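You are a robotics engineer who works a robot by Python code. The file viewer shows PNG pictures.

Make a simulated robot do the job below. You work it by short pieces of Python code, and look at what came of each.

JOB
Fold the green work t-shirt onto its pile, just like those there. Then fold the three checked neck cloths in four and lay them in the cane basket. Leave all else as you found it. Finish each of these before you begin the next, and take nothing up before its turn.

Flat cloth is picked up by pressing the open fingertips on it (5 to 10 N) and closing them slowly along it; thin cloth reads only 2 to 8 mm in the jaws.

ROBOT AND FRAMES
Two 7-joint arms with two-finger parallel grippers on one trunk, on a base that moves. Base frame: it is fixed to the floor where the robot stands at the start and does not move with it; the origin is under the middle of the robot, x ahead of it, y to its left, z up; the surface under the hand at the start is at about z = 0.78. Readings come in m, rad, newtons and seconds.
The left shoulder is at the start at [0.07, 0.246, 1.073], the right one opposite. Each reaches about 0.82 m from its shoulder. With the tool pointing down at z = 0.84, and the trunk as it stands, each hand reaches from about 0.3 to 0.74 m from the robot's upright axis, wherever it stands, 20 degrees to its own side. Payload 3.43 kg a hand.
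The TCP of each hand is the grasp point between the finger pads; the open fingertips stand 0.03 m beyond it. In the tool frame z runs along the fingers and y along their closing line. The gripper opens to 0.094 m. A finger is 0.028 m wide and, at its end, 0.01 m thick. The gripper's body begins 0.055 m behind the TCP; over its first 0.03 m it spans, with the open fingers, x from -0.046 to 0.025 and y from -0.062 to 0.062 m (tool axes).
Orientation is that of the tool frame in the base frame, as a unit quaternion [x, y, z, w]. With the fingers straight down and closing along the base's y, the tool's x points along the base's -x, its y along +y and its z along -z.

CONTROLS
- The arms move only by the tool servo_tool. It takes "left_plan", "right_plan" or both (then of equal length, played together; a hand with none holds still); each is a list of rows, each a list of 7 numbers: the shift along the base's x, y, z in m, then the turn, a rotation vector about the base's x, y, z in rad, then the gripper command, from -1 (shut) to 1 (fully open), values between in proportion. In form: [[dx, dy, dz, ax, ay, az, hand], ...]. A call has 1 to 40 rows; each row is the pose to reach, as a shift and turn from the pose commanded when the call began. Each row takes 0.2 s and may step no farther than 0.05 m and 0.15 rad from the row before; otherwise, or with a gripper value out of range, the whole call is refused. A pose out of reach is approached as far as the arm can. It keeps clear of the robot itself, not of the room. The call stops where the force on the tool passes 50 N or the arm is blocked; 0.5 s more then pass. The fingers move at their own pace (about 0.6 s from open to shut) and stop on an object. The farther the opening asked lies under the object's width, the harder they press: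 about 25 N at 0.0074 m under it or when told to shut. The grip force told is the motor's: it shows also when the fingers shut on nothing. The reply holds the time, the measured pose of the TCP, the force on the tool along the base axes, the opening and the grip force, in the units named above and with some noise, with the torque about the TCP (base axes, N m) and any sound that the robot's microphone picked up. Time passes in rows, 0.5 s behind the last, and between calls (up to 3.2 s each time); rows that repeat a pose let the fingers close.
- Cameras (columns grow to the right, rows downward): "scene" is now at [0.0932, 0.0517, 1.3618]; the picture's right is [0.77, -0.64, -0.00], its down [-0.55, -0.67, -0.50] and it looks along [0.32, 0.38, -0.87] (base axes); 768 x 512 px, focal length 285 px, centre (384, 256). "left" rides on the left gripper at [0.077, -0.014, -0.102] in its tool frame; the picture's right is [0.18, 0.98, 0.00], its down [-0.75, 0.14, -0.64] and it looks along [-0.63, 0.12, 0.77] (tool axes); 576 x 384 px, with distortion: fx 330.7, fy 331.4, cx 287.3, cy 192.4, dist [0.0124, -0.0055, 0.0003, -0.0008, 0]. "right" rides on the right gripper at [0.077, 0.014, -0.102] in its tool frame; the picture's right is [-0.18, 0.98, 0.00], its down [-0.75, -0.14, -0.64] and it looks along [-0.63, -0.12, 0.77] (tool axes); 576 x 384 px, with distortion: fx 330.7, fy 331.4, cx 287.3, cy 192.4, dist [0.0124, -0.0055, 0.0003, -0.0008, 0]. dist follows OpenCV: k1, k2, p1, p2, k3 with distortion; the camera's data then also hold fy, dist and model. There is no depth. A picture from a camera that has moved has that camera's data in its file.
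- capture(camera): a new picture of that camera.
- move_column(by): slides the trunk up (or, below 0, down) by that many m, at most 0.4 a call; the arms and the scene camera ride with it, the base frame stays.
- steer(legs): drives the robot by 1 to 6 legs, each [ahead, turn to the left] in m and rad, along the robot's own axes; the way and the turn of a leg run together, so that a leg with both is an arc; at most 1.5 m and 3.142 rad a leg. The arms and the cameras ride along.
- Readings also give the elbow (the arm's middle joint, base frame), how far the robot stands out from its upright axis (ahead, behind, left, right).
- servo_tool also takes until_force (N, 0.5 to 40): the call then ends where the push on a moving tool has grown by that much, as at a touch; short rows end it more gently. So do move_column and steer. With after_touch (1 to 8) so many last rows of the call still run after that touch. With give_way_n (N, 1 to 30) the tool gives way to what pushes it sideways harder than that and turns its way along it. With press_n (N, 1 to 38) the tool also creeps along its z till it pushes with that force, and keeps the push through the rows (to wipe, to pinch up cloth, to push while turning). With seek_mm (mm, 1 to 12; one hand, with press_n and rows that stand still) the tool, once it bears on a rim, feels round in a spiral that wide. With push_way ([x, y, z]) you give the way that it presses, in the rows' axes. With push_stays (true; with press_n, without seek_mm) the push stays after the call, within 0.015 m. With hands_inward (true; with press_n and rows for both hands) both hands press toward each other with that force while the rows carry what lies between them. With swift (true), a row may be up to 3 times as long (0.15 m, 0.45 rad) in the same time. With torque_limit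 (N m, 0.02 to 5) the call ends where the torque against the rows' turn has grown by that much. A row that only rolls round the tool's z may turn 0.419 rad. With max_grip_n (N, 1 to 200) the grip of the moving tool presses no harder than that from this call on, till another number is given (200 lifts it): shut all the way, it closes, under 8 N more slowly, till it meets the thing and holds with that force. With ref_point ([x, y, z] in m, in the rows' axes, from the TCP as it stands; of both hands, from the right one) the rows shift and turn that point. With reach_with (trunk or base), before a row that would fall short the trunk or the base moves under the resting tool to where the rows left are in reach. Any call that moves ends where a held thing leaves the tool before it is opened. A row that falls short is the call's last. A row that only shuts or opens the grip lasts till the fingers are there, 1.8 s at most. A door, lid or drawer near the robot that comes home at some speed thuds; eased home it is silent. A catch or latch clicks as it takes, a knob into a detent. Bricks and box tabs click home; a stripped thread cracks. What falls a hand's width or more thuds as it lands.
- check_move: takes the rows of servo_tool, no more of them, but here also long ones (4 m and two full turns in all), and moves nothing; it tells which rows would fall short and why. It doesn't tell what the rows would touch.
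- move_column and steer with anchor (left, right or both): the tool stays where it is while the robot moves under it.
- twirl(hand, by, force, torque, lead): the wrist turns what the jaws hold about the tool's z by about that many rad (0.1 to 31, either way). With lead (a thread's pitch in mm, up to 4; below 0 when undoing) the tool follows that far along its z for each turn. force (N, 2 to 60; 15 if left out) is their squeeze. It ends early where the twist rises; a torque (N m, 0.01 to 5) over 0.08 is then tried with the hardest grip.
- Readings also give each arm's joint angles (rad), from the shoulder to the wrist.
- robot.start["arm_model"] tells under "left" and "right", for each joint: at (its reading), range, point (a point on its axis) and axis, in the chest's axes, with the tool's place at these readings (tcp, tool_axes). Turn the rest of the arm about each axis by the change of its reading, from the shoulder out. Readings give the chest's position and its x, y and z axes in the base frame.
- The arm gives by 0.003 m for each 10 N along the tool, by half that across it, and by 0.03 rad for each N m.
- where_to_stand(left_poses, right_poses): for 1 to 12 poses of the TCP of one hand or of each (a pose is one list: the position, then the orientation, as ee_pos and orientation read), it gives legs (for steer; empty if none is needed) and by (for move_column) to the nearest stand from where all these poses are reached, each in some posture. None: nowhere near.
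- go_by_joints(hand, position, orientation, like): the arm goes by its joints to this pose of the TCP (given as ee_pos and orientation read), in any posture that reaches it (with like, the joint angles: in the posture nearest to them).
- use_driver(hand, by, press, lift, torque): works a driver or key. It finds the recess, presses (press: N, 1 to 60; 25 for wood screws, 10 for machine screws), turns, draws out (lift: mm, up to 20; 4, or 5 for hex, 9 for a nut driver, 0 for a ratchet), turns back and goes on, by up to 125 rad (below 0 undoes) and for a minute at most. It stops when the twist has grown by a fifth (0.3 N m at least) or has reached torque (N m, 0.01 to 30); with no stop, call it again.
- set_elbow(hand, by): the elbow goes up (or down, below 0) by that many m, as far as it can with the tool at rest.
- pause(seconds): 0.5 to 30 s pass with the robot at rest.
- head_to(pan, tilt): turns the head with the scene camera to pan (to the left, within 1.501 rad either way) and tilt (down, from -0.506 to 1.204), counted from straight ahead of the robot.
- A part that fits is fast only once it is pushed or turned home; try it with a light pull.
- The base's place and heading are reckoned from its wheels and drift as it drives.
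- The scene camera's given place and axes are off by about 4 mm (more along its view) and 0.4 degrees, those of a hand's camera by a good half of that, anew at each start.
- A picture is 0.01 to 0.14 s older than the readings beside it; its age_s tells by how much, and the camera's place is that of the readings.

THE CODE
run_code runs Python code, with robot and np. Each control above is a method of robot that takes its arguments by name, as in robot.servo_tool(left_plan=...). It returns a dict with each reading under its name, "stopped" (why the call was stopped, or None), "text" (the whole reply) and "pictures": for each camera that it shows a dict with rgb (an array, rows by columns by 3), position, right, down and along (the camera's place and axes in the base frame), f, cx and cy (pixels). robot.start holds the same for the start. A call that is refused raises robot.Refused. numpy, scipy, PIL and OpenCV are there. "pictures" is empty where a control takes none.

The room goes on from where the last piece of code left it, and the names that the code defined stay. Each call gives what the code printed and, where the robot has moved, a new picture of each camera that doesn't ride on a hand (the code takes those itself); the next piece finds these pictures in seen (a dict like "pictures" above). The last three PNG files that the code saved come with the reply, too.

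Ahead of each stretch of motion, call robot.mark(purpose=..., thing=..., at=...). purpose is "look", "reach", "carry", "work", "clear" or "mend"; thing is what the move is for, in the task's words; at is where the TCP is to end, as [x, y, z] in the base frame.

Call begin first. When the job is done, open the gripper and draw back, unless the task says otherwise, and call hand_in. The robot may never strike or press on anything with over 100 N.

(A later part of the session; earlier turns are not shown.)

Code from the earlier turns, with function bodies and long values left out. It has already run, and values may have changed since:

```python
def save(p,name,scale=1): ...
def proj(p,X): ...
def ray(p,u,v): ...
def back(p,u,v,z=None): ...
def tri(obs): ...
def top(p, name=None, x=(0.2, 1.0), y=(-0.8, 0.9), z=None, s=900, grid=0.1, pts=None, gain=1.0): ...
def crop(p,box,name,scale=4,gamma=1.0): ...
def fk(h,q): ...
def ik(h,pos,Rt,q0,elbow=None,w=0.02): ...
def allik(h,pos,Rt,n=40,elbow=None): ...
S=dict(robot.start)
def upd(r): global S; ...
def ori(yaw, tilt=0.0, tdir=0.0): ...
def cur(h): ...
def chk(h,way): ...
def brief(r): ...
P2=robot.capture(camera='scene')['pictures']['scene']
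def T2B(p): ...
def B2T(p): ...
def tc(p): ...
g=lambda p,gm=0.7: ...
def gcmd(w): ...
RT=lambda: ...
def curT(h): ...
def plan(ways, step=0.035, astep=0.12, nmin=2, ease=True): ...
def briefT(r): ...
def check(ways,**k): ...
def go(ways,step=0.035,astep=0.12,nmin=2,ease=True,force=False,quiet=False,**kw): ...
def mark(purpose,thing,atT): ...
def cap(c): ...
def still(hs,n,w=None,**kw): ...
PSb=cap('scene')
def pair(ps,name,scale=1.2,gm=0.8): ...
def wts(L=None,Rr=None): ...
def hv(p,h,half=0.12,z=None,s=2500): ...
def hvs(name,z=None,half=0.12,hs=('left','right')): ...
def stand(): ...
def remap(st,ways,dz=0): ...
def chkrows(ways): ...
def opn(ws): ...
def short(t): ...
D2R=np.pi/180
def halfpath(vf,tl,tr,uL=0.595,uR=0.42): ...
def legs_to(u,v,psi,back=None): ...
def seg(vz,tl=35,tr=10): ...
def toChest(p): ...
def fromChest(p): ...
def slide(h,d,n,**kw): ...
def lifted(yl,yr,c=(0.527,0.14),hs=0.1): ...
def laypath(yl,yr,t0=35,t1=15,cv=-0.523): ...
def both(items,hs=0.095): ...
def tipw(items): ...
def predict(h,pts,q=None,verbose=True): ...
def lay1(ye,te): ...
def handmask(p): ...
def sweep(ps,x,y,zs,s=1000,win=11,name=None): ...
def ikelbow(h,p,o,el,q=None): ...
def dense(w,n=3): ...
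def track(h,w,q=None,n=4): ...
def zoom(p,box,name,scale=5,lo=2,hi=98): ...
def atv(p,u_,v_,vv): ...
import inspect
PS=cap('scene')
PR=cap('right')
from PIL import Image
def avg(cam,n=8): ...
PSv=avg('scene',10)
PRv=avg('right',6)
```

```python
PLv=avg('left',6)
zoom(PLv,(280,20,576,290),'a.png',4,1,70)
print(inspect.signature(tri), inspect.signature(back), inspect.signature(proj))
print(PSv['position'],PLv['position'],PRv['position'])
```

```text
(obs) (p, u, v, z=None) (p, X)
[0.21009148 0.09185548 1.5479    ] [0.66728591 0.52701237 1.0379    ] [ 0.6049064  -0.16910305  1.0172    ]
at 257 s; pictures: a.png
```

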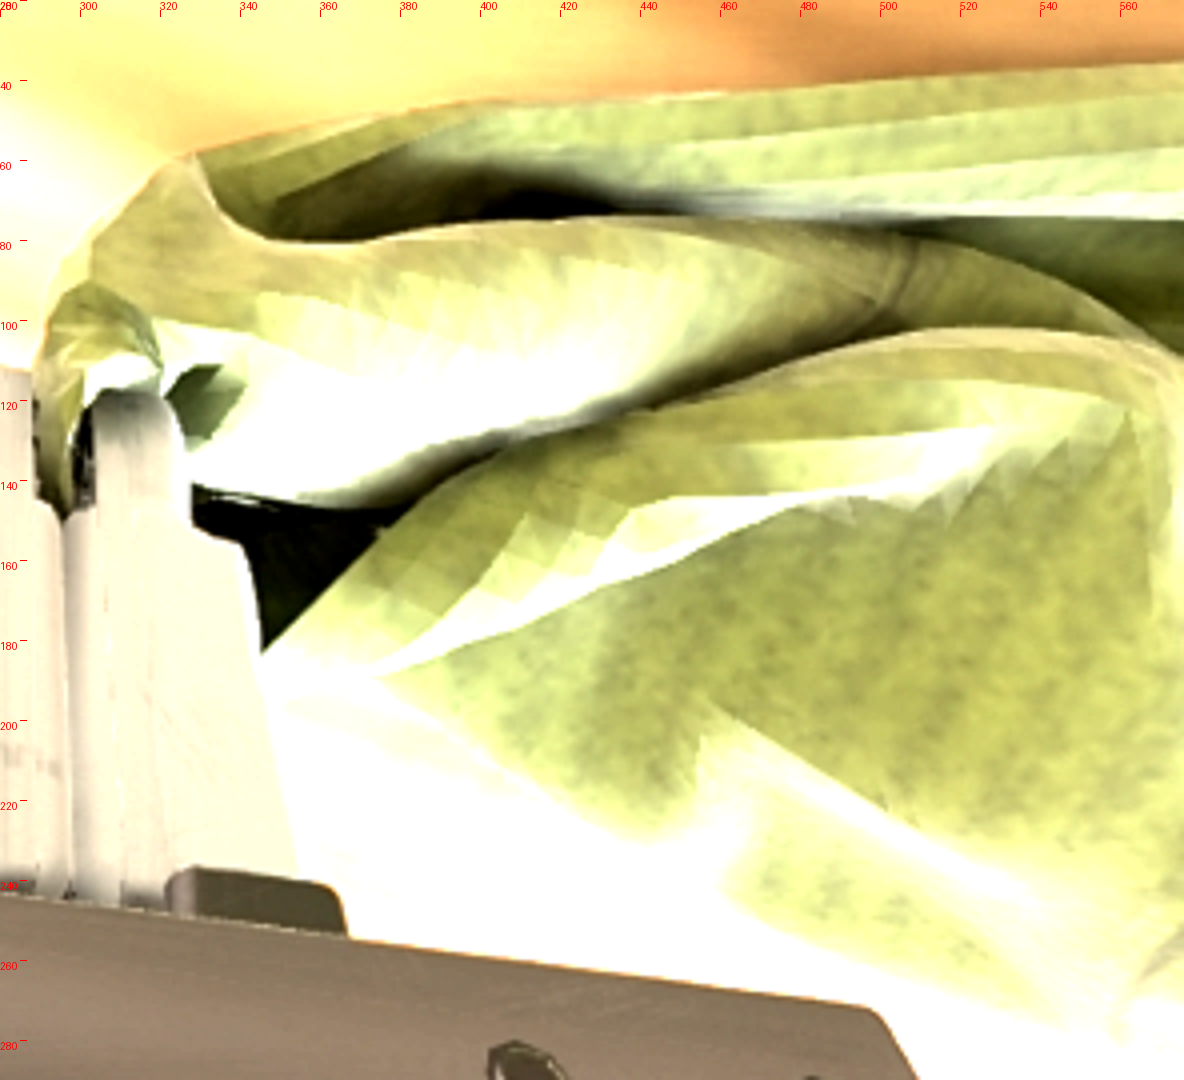

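```python
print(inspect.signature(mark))
oL=curT('left')[1]
W1=[((0.60,0.545,0.862),ori(-174*D2R,10*D2R,90*D2R),None)]
W2=[((0.60,0.545,0.868),ori(-174*D2R,10*D2R,90*D2R),0.035),((0.60,0.52,0.95),ori(-160*D2R,5*D2R,90*D2R),0.045),((0.585,0.38,1.0),ori(-90*D2R),0.05)]
track('left',[curT('left')]+[(np.array(a),b) for a,b,c in W1+W2])
print(short(check({'left':W1+W2})) if False else '')
```

```text
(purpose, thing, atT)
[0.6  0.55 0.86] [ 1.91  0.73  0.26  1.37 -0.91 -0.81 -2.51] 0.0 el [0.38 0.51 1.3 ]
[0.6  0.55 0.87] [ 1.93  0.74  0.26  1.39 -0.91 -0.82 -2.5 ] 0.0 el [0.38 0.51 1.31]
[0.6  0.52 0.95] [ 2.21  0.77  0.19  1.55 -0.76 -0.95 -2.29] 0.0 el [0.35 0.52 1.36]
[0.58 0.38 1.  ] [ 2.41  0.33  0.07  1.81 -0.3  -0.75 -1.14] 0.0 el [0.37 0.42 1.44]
at 257 s; pictures: none, as the robot has not moved
```

```python
mark('mend','green t-shirt',(0.60,0.545,0.862))
r=go({'left':W1})
r=opn({'left':0.035})
mark('reach','green t-shirt',(0.585,0.38,1.0))
r=go({'left':W2[1:]})
PS=avg('scene',4); PL=avg('left',4); PR=avg('right',4)
zoom(PS,(235,225,485,345),'a.png',6,1,80)
pair([PL,PR],'b.png',1.6,0.75)
```

```text
t 258.4 stopped None
  left [0.5998, 0.5448, 0.862] yaw -174 z [0.0, 0.18, -0.98] F [1.4, 0.1, -0.8] w 0.0044 gf 12.3 q [1.9, 0.73, 0.27, 1.38, -0.92, -0.8, -2.49] el [0.38, 0.51, 1.3]
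  right [0.5897, -0.0854, 0.9205] yaw -91 z [0.0, 0.98, -0.2] F [-2.3, 1.8, 0.8] w 0.0019 gf 10.7 q [0.82, 0.87, 1.81, 1.27, 2.41, 1.29, -2.35] el [0.31, -0.37, 1.11]
  base [0.088, 0.082] -0.008 chestz 1.258 out [0.61, 0.27, 0.51, 0.52]
  > left joints allow a turn about the tool's z of: [0.524, -6.283]
t 262.7 stopped None
  left [0.5852, 0.3803, 0.9998] yaw -90 z [-0.0, 0.0, -1.0] F [0.4, -0.2, -0.2] w 0.0488 gf 0.0 q [2.4, 0.36, 0.08, 1.8, -0.34, -0.77, -1.11] el [0.36, 0.42, 1.43]
  right [0.5897, -0.0853, 0.9205] yaw -91 z [0.0, 0.98, -0.2] F [-2.3, 1.5, 0.9] w 0.0019 gf 10.2 q [0.82, 0.87, 1.81, 1.27, 2.41, 1.29, -2.35] el [0.31, -0.37, 1.11]
  base [0.088, 0.082] -0.008 chestz 1.2579 out [0.57, 0.27, 0.41, 0.52]
  > left joints allow a turn about the tool's z of: [2.443, -4.014]
at 263 s; pictures: scene, a.png, b.png
```

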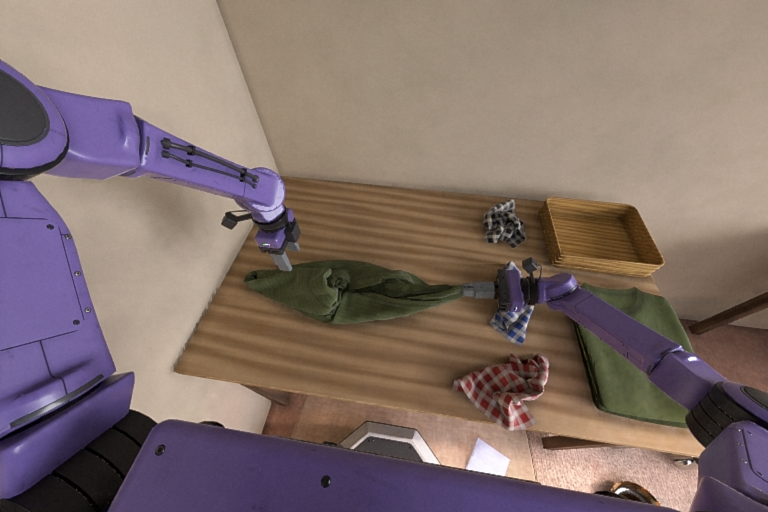

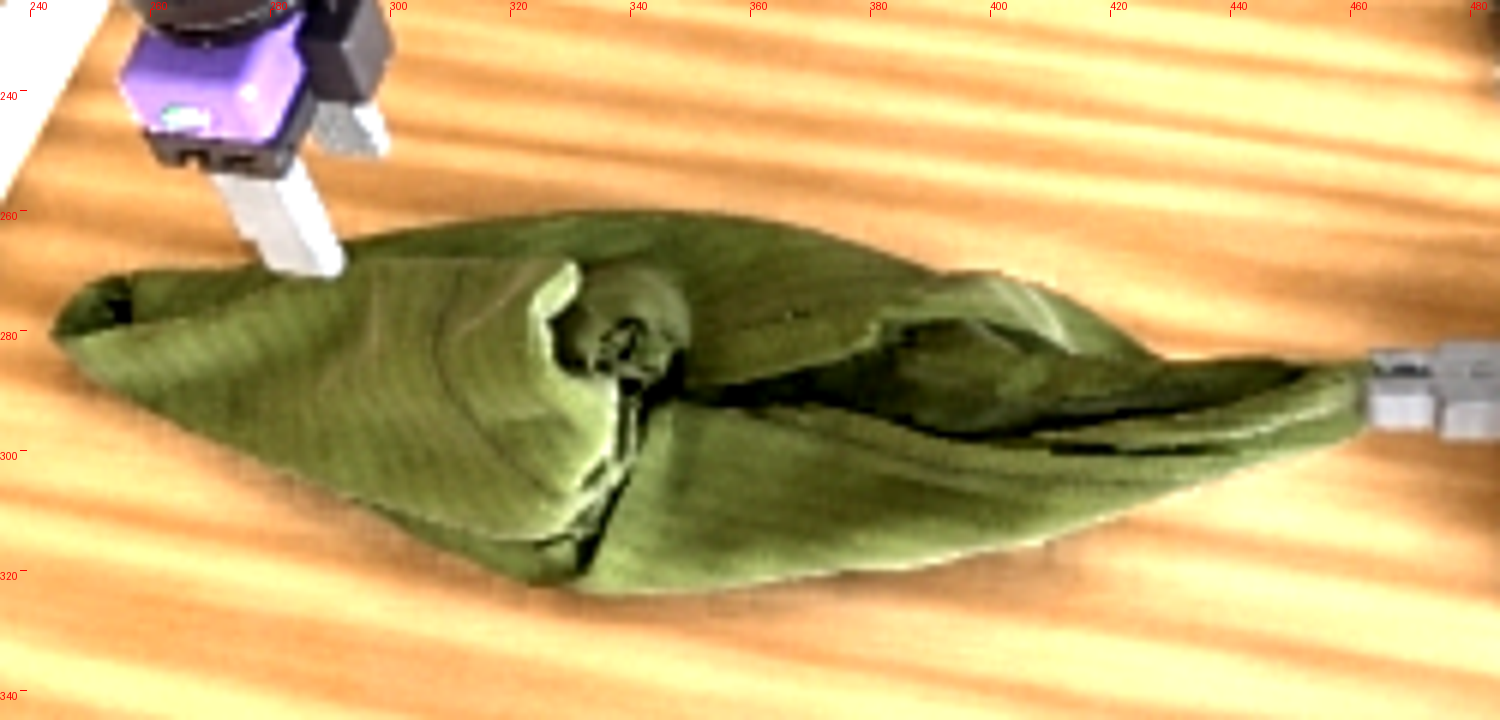

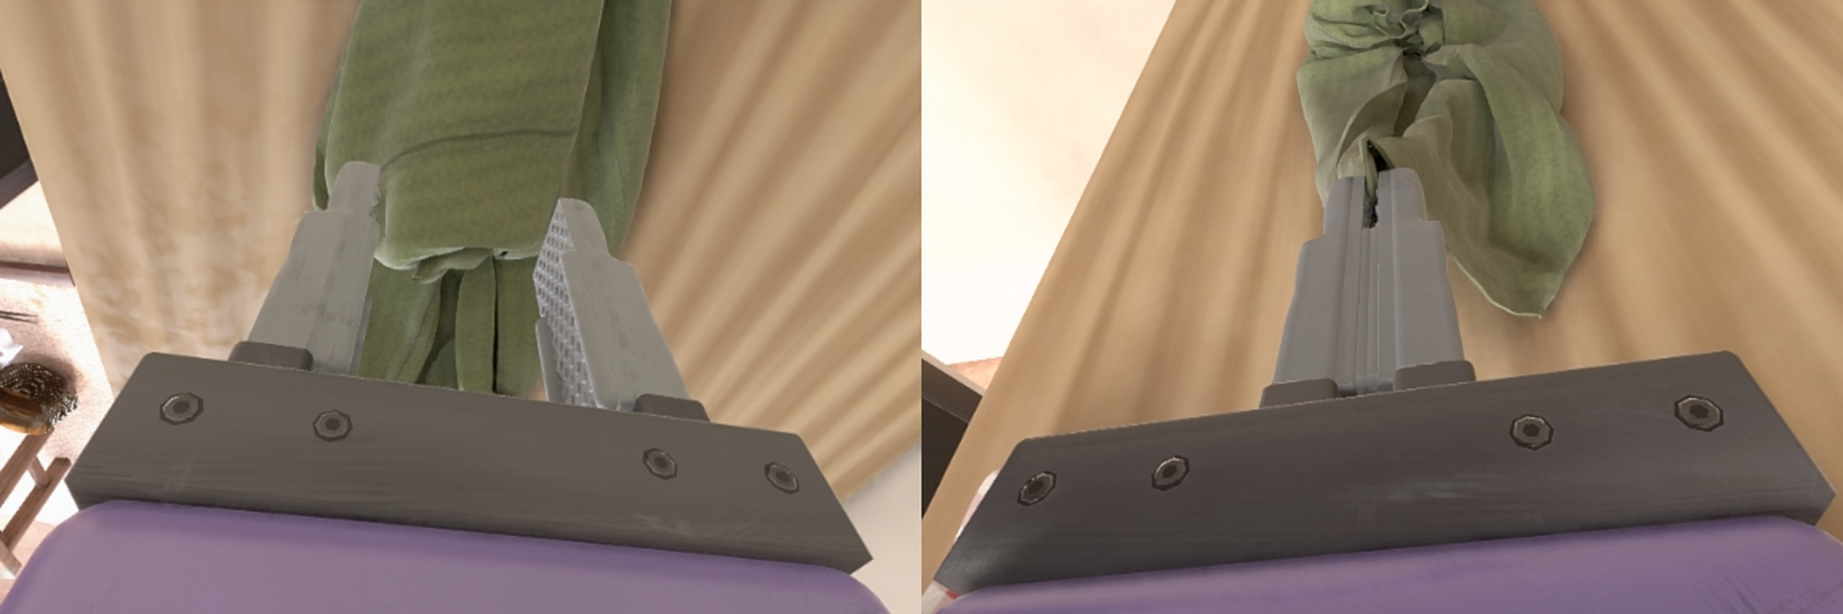

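```python
zoom(PL,(180,0,440,260),'a.png',4,1,60)
X=tri([(PL,359,83),(PS,318,268.3)]); print(X)
X=tri([(PL,341,152),(PS,330,268.5)]); print(X)
```

```text
(array([0.65207675, 0.35900193, 0.81954229]), [0.0007730659690214476, 0.0007730659690215422])
(array([0.64151444, 0.31097727, 0.85332962]), [0.00436774799467684, 0.004367747994676689])
at 263 s; pictures: a.png
```

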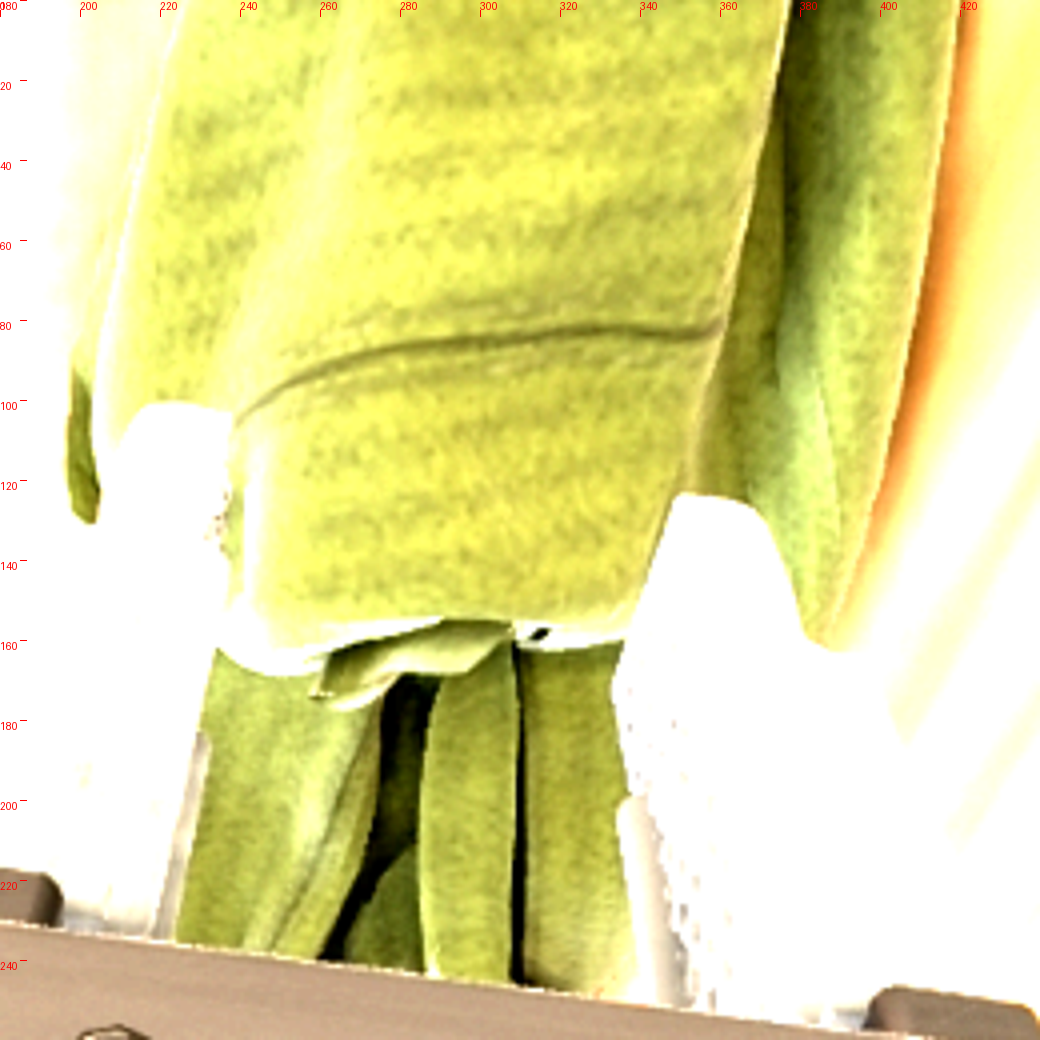

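```python
PL1=PL
mark('reach','green t-shirt',(0.64,0.355,0.85))
r=go({'left':[((0.64,0.36,0.925),ori(-90*D2R),0.05)]})
PL=avg('left',4)
pair([PL1,PL],'a.png',1.6,0.75)
zoom(PL,(150,0,430,240),'b.png',4,1,85)
```

```text
t 264.2 stopped None
  left [0.6396, 0.3601, 0.925] yaw -90 z [0.0, 0.0, -1.0] F [1.0, -0.2, 0.0] w 0.0488 gf 0.0 q [2.07, 0.29, 0.18, 1.48, -0.31, -0.76, -1.12] el [0.42, 0.4, 1.36]
  right [0.5898, -0.0855, 0.9204] yaw -91 z [0.0, 0.98, -0.2] F [-1.8, 1.7, 0.7] w 0.0019 gf 10.2 q [0.82, 0.87, 1.81, 1.27, 2.41, 1.29, -2.35] el [0.31, -0.37, 1.11]
  base [0.088, 0.082] -0.008 chestz 1.2579 out [0.6, 0.27, 0.39, 0.52]
  > left joints allow a turn about the tool's z of: [2.443, -4.887]
at 264 s; pictures: scene, a.png, b.png
```

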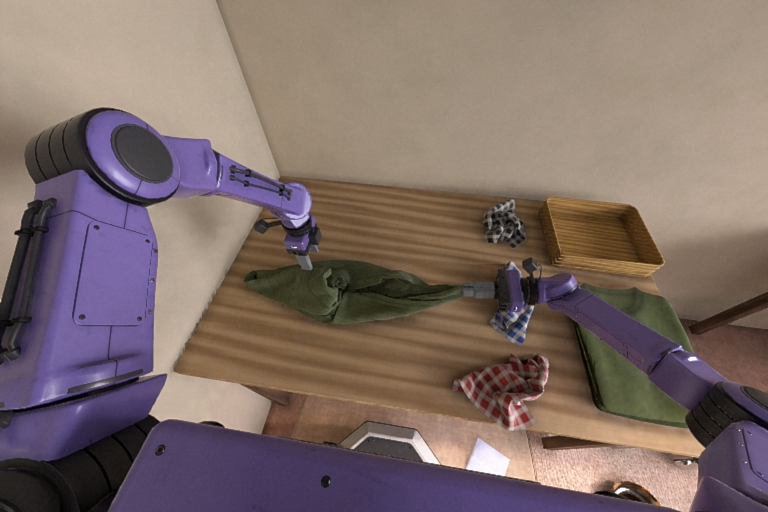

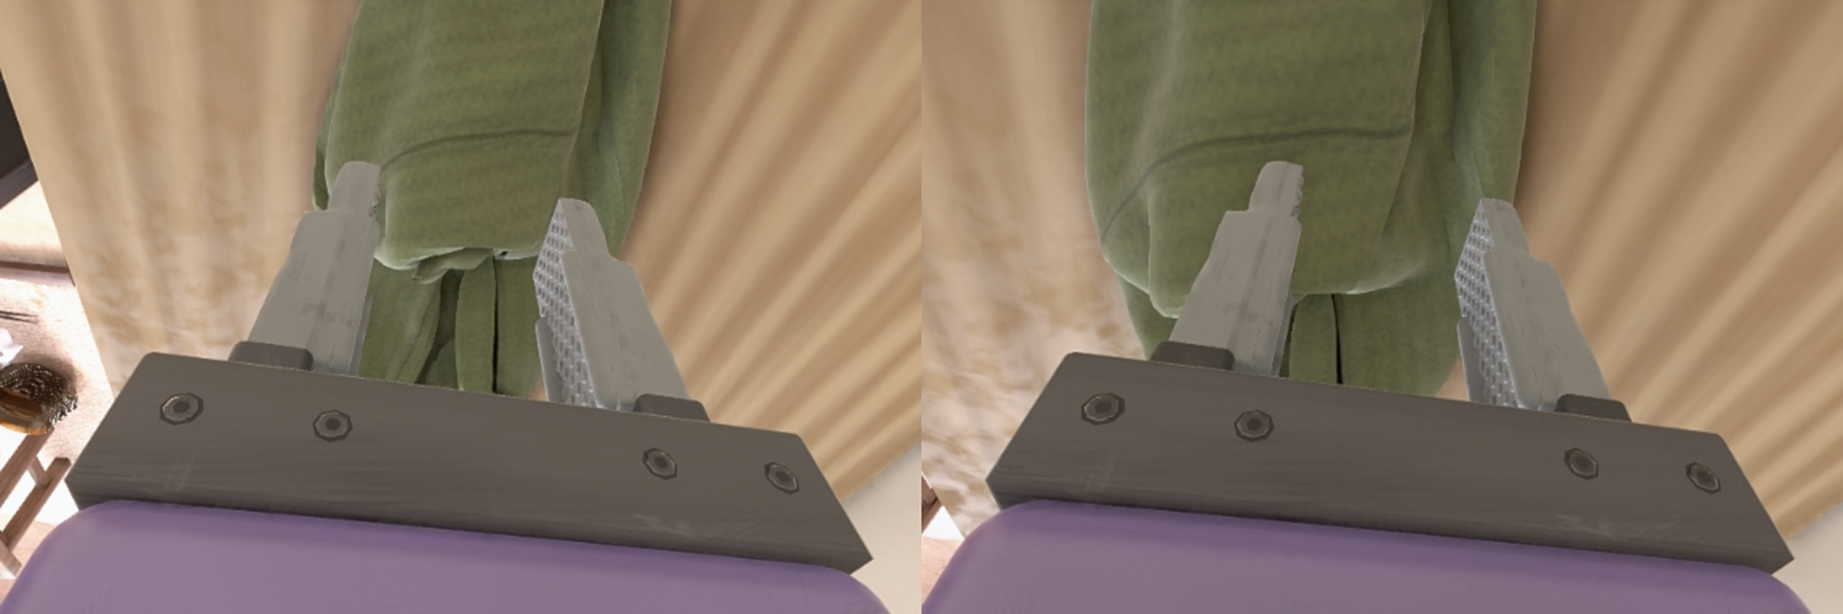

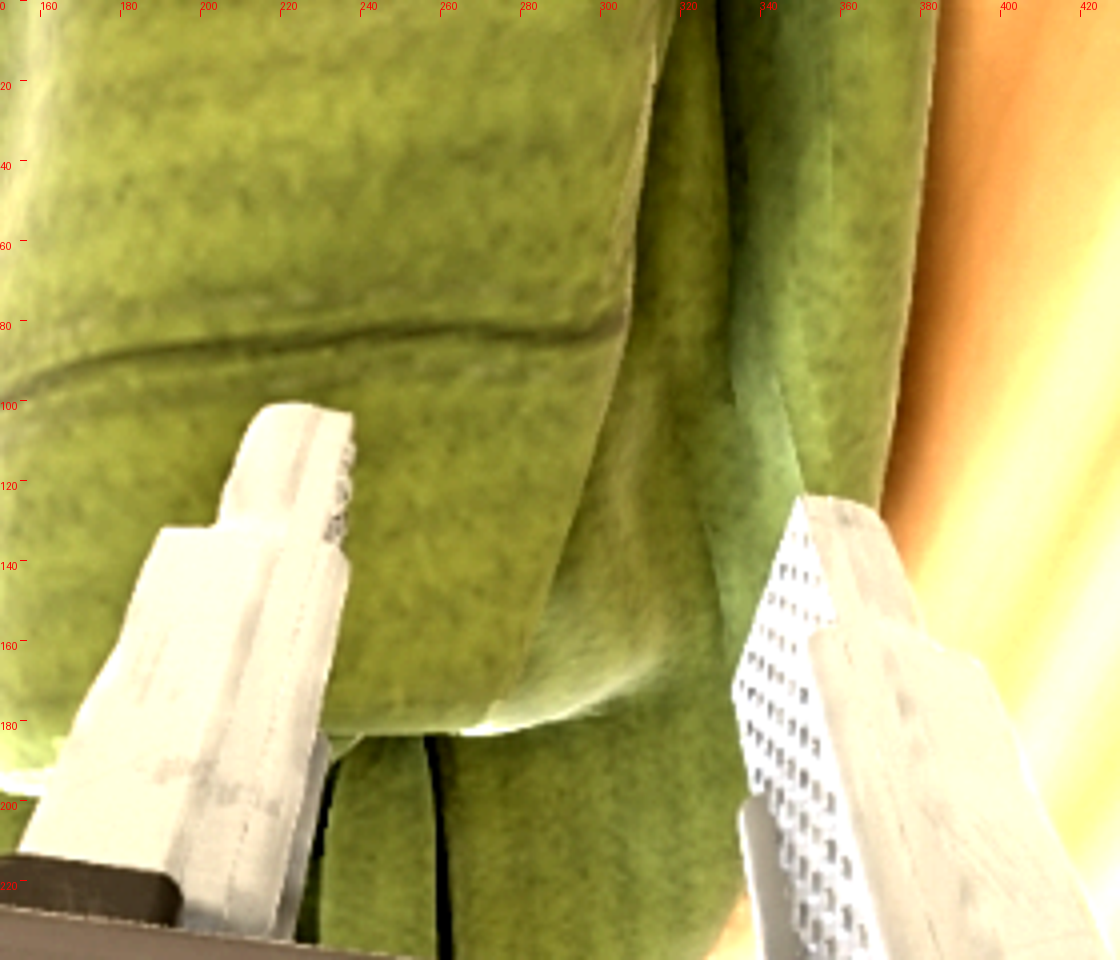

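```python
print(tri([(PL1,359.5,81),(PL,306.5,79)]))
print(tri([(PL1,359.5,81),(PL,306.5,79),(PS,318,268.3)]))
print(tri([(PL1,330,82.5),(PL,266,82)]))
print(tri([(PL1,341,156),(PL,272,180)]))
print(tri([(PL1,375,78),(PL,332,76)]))
zs=np.arange(0.782,0.89,0.002)
out=sweep([PL1,PL],(0.56,0.72),(0.29,0.43),zs,s=1500,win=25,name='a.png')
print(type(out), [getattr(o,'shape',None) for o in out] if isinstance(out,tuple) else out.shape)
```

```text
(array([0.65235738, 0.35987032, 0.81538502]), [0.0001238893658728853, 0.00012388936587303436])
(array([0.65265759, 0.36012042, 0.81732031]), [0.0008133783479702093, 0.000774337436375739, 0.0015444876450359185])
(array([0.62674519, 0.3545555 , 0.81804683]), [0.00014330434087212414, 0.00014330434087201602])
(array([0.63819077, 0.32193383, 0.87915356]), [0.0014520603346515459, 0.0014520603346515235])
(array([0.67314396, 0.35635032, 0.79016008]), [0.0001658609238118375, 0.0001658609238118985])
<class 'tuple'> [(240, 210), (240, 210)]
at 264 s; pictures: a.png
```

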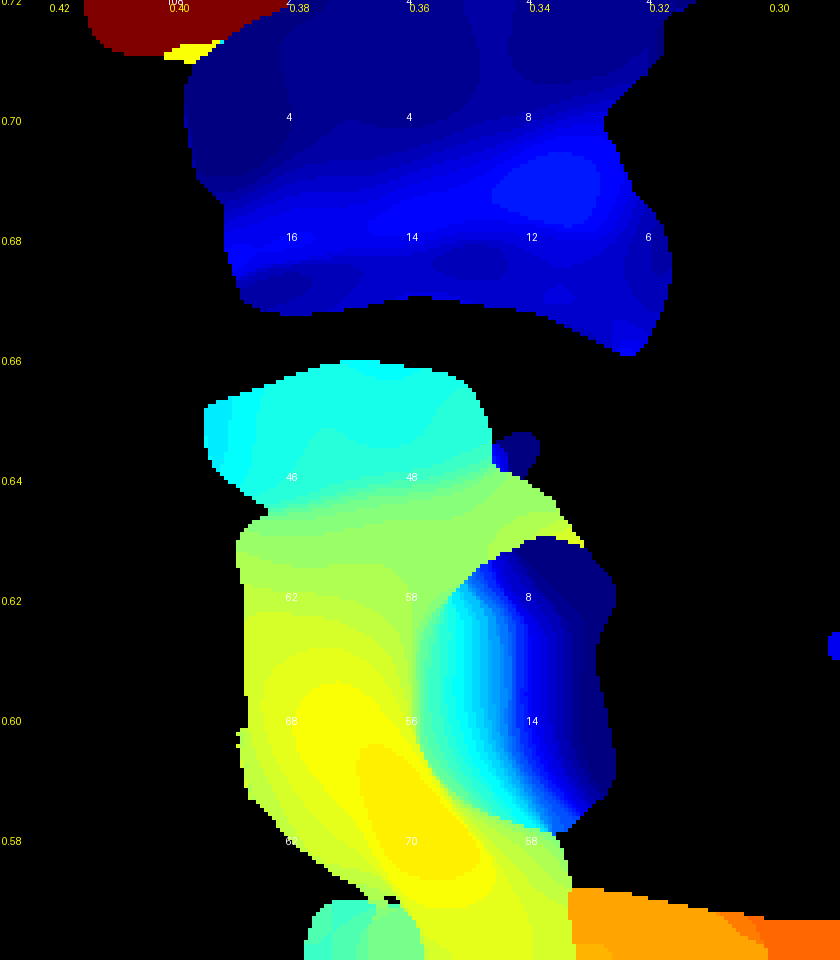

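```python
PL=avg('left',12); PR=avg('right',8)
zs=np.arange(0.782,0.89,0.001)
Zm,Qm=sweep([PL1,PL],(0.58,0.71),(0.31,0.42),zs,s=1500,win=13,name='a.png')
np.set_printoptions(linewidth=220,suppress=True,precision=3)
us=0.71-(np.arange(Zm.shape[0])+.5)/1500; vs=0.42-(np.arange(Zm.shape[1])+.5)/1500
for v in (0.39,0.38,0.37,0.36,0.35,0.34):
    j=np.argmin(abs(vs-v)); 
    print(v,' '.join('%.3f:%3d(%.1f)'%(us[i],(Zm[i,j]-0.78)*1000,Qm[i,j]) for i in range(len(us)-40,30,-9)))
zoom(PR,(230,0,400,110),'b.png',8,1,80)
zoom(PL,(250,0,390,200),'c.png',5,3,70)
```

```text
0.39 0.606: 64(0.8) 0.612: 63(0.8) 0.618: 63(0.6) 0.624: 61(0.8) 0.630: 58(0.9) 0.636: 55(0.8) 0.642: 43(0.6) 0.648: 41(0.8) 0.654: 37(0.2) 0.660: 68(0.2) 0.666:  4(0.8) 0.672:  2(0.6) 0.678: 16(0.7) 0.684: 15(0.8)
0.38 0.606: 67(0.9) 0.612: 65(0.8) 0.618: 62(0.8) 0.624:102(0.9) 0.630: 58(0.9) 0.636: 56(0.8) 0.642: 47(0.8) 0.648: 45(0.9) 0.654: 44(0.7) 0.660: 27(0.0) 0.666:  7(0.8) 0.672:  3(0.9) 0.678: 16(0.8) 0.684: 16(0.9)
0.37 0.606: 67(0.8) 0.612: 64(0.8) 0.618: 61(0.8) 0.624: 59(0.9) 0.630: 58(0.9) 0.636: 56(0.8) 0.642: 51(0.7) 0.648: 45(0.8) 0.654: 44(0.9) 0.660: 68(0.5) 0.666: 14(0.5) 0.672:  7(0.9) 0.678: 14(0.7) 0.684: 16(0.8)
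0.36 0.606: 63(0.9) 0.612: 61(0.9) 0.618: 56(0.9) 0.624: 59(0.9) 0.630: 59(0.9) 0.636: 58(0.9) 0.642: 50(0.9) 0.648: 45(0.9) 0.654: 44(0.8) 0.660: 32(0.3) 0.666: 19(0.4) 0.672:  7(0.9) 0.678: 17(0.7) 0.684: 18(0.9)
0.35 0.606: 40(0.8) 0.612: 41(0.8) 0.618: 32(0.9) 0.624: 23(0.9) 0.630: 59(0.8) 0.636: 58(0.8) 0.642: 56(0.8) 0.648: 47(0.7) 0.654: 44(0.2) 0.660: 69(0.2) 0.666: 15(0.5) 0.672:  7(0.9) 0.678:  4(0.9) 0.684: 18(0.9)
0.34 0.606: 17(0.7) 0.612: 18(0.6) 0.618: 10(0.7) 0.624:  4(0.9) 0.630: 61(0.8) 0.636: 59(0.8) 0.642: 57(0.4) 0.648:  2(0.6) 0.654:  7(0.2) 0.660: 92(0.4) 0.666: 21(0.5) 0.672:  8(0.8) 0.678: 11(0.9) 0.684: 18(0.8)
at 264 s; pictures: a.png, b.png, c.png
```

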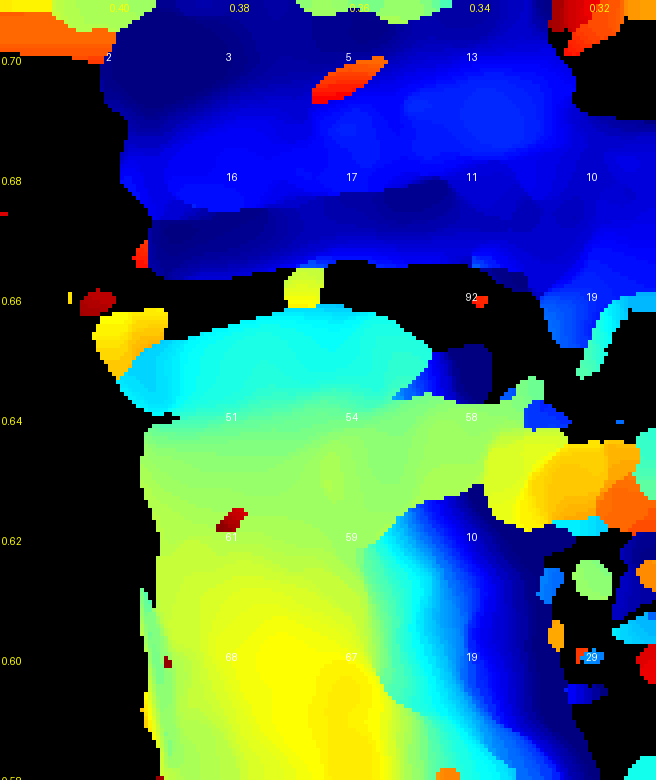

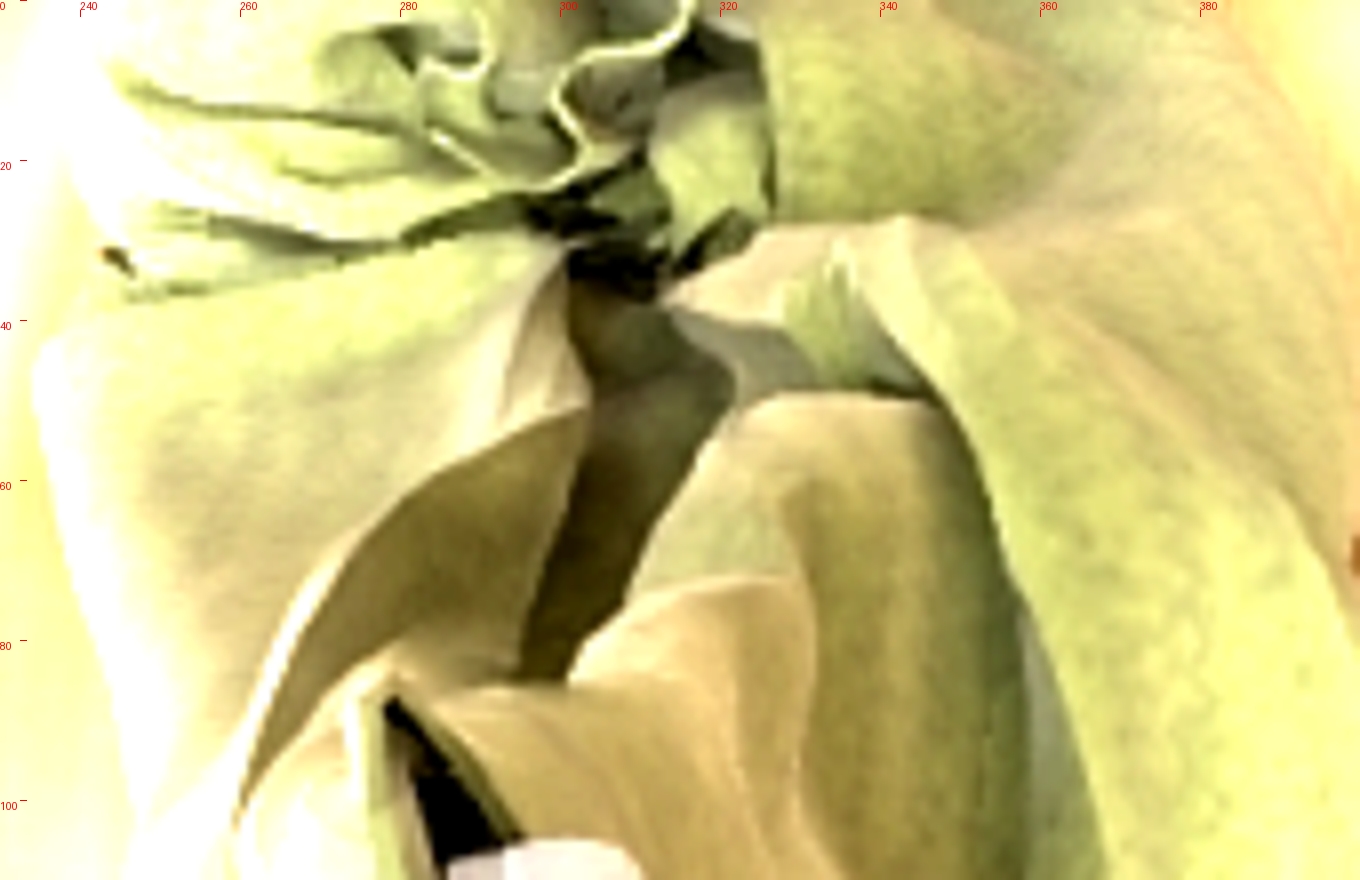

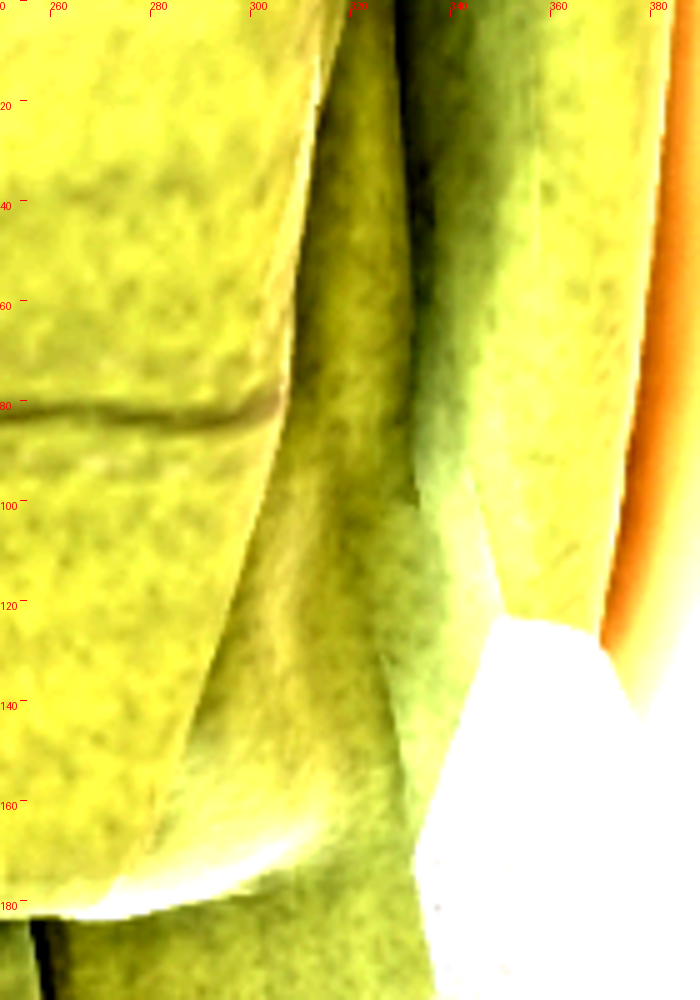

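```python
print(P2['position'],PSb['position'])
import copy
def enh(name,lo=2,hi=60,out=None):
    im=np.array(Image.open(name).convert('RGB')).astype(float)
    gmask=(im[...,1]>im[...,0])
    L=im.mean(2); a,b=np.percentile(L[gmask],[0.5,99.5])
    o=np.clip((im-a*0.8)/(b*1.15-a*0.8),0,1)*255
    Image.fromarray(o.astype(np.uint8)).save(out or name)
top(P2,'a.png',x=(0.3,0.8),y=(0.25,0.7),z=0.782,s=2000,grid=0.05); enh('a.png')
top(PL,'b.png',x=(0.5,0.72),y=(0.28,0.45),z=0.84,s=4000,grid=0.05); enh('b.png')
```

```text
[0.119 0.032 1.369] [0.121 0.011 1.369]
at 264 s; pictures: a.png, b.png
```

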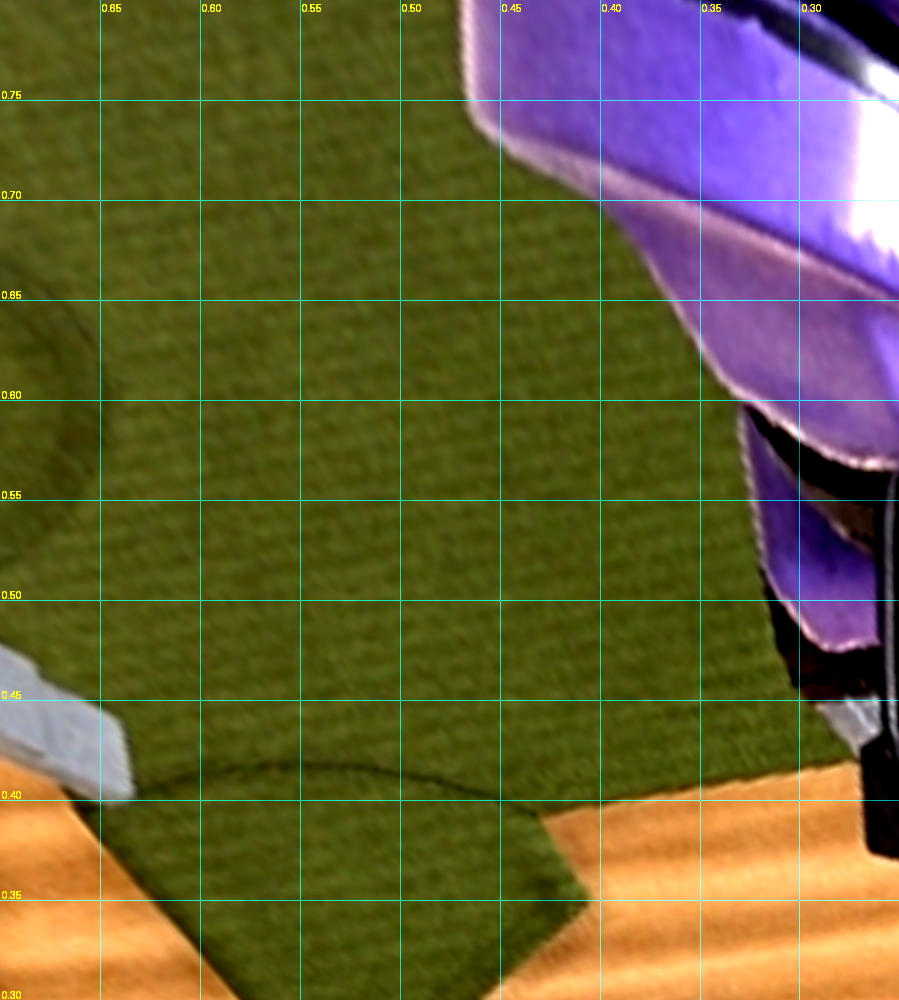

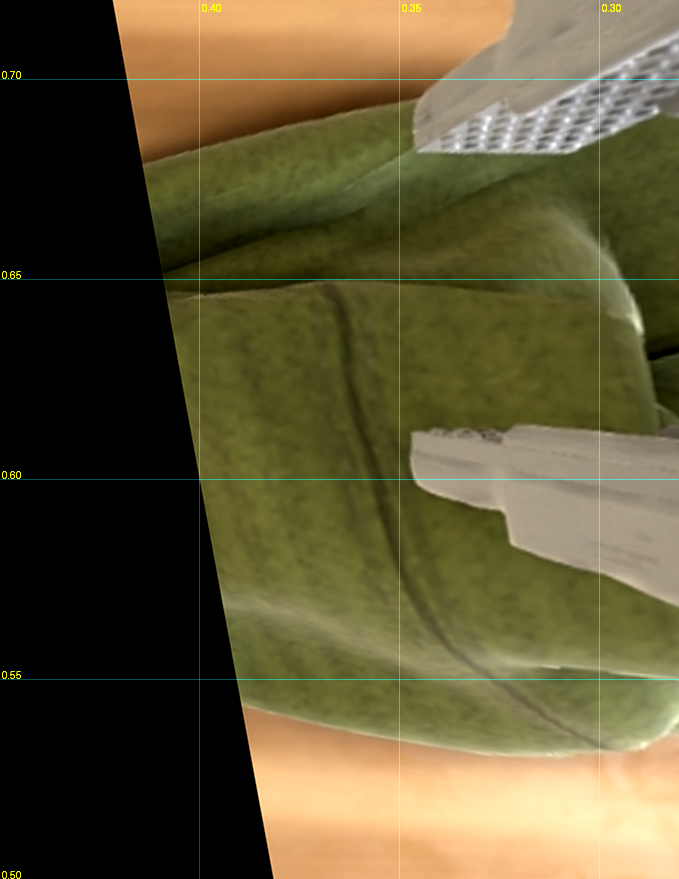

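```python
PL2=PL
r=go({'left':[((0.644,0.368,0.846),ori(-90*D2R),0.047)]},step=0.025)
PL=avg('left',8)
pair([PL2,PL],'a.png',1.6,0.75)
zoom(PL,(190,0,420,220),'b.png',4,1,70)
```

```text
t 265.9 stopped None
  left [0.644, 0.3678, 0.846] yaw -90 z [0.0, 0.0, -1.0] F [0.3, 0.6, 0.1] w 0.0488 gf 0.1 q [1.82, 0.28, 0.21, 1.3, -0.33, -0.68, -1.17] el [0.44, 0.4, 1.29]
  right [0.5897, -0.0855, 0.9205] yaw -91 z [0.0, 0.98, -0.2] F [-2.1, 1.6, 0.9] w 0.0019 gf 10.4 q [0.82, 0.87, 1.81, 1.27, 2.41, 1.29, -2.35] el [0.31, -0.37, 1.11]
  base [0.088, 0.082] -0.008 chestz 1.2579 out [0.61, 0.27, 0.4, 0.52]
  > left joints allow a turn about the tool's z of: [2.269, -4.887]
at 266 s; pictures: scene, a.png, b.png
```

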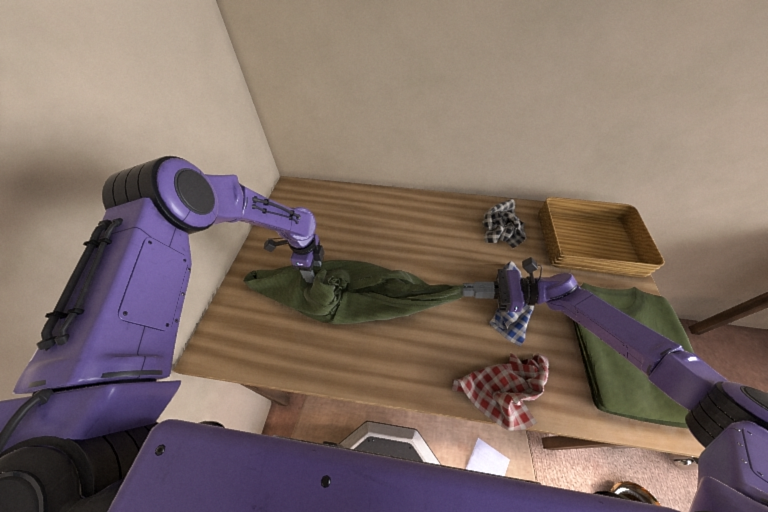

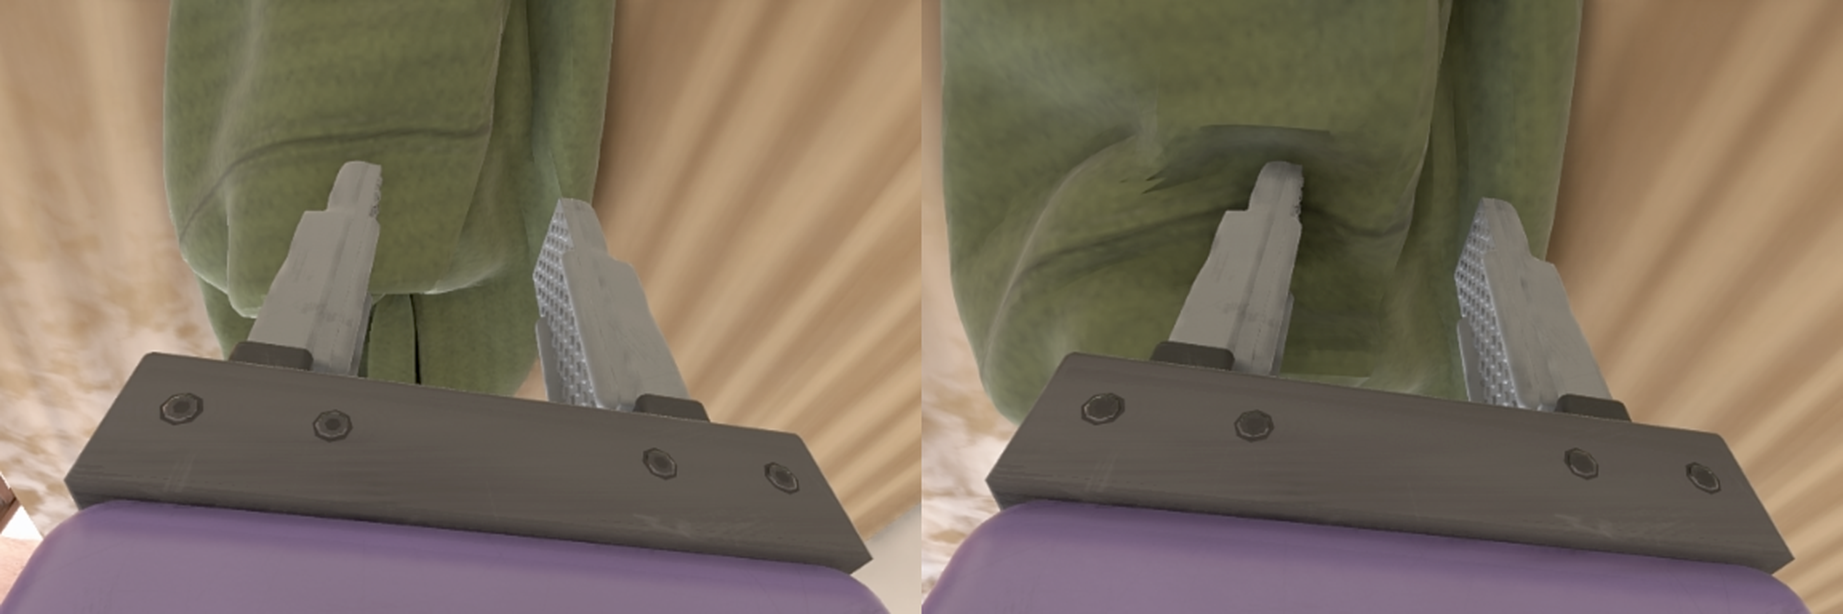

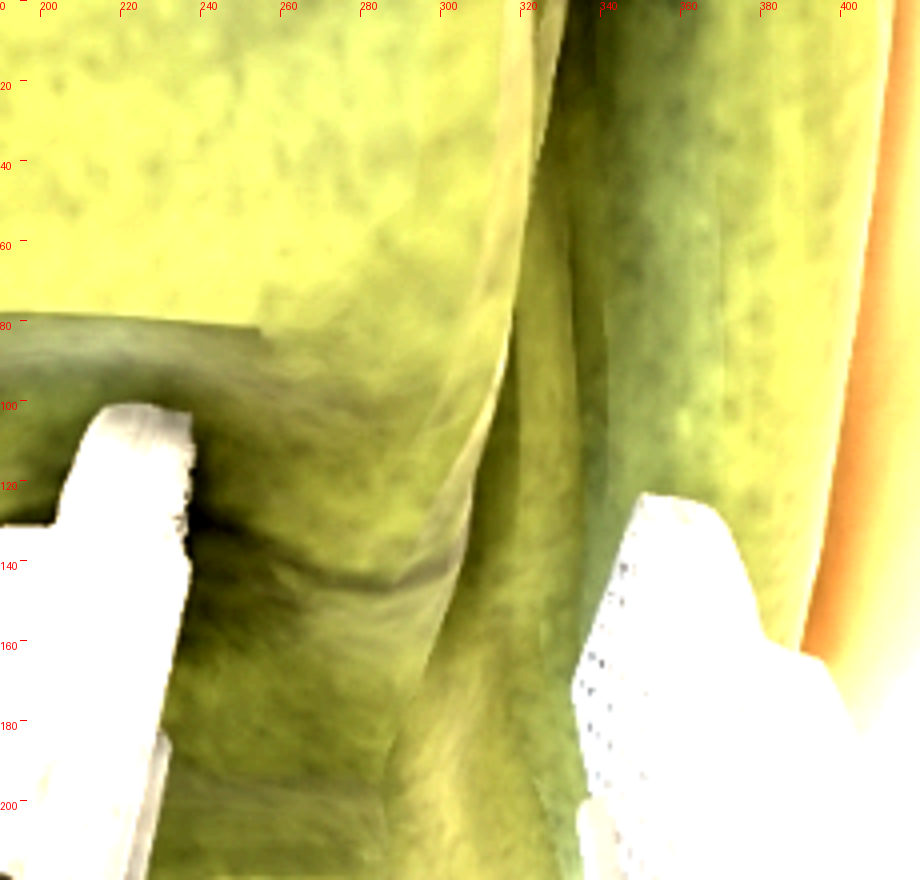

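```python
print(proj(PL,np.array([0.653,0.36,0.822])))
r=go({'left':[((0.643,0.366,0.841),None,None)]},quiet=True)
r=still(['left'],5,w=0.0,max_grip_n=12)
print(S['left_grip_width'])
PLc=avg('left',4)
mark('mend','green t-shirt',(0.62,0.39,0.92))
r=go({'left':[((0.625,0.385,0.91),None,None)]},step=0.025)
PL=avg('left',4); PS=avg('scene',4)
pair([PLc,PL],'a.png',1.6,0.75)
zoom(PS,(235,225,485,345),'b.png',6,1,80)
```

```text
(array(303.328), array(163.713))
t 270.7 stopped None
  left [0.6436, 0.3659, 0.8409] yaw -90 z [-0.0, 0.0, -1.0] F [-0.2, 0.2, 0.7] w 0.0026 gf 12.9 q [1.81, 0.27, 0.21, 1.28, -0.33, -0.68, -1.17] el [0.44, 0.4, 1.29]
  right [0.5897, -0.0855, 0.9205] yaw -91 z [0.0, 0.98, -0.2] F [-2.0, 1.5, 0.6] w 0.0019 gf 9.7 q [0.82, 0.87, 1.81, 1.27, 2.41, 1.29, -2.35] el [0.31, -0.37, 1.11]
  base [0.088, 0.082] -0.008 chestz 1.2579 out [0.61, 0.27, 0.39, 0.52]
  > left joints allow a turn about the tool's z of: [2.269, -4.887]
0.0026
t 272.4 stopped None
  left [0.6245, 0.3851, 0.9103] yaw -90 z [0.0, 0.0, -1.0] F [0.1, -0.3, -0.6] w 0.0026 gf 12.6 q [2.06, 0.34, 0.15, 1.52, -0.35, -0.7, -1.16] el [0.42, 0.42, 1.36]
  right [0.5898, -0.0854, 0.9205] yaw -91 z [0.0, 0.98, -0.2] F [-1.9, 1.4, 0.8] w 0.0019 gf 10.7 q [0.82, 0.87, 1.81, 1.27, 2.41, 1.29, -2.35] el [0.31, -0.37, 1.11]
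  base [0.088, 0.082] -0.008 chestz 1.2579 out [0.59, 0.27, 0.41, 0.52]
  > left joints allow a turn about the tool's z of: [2.269, -5.061]
at 272 s; pictures: scene, a.png, b.png
```

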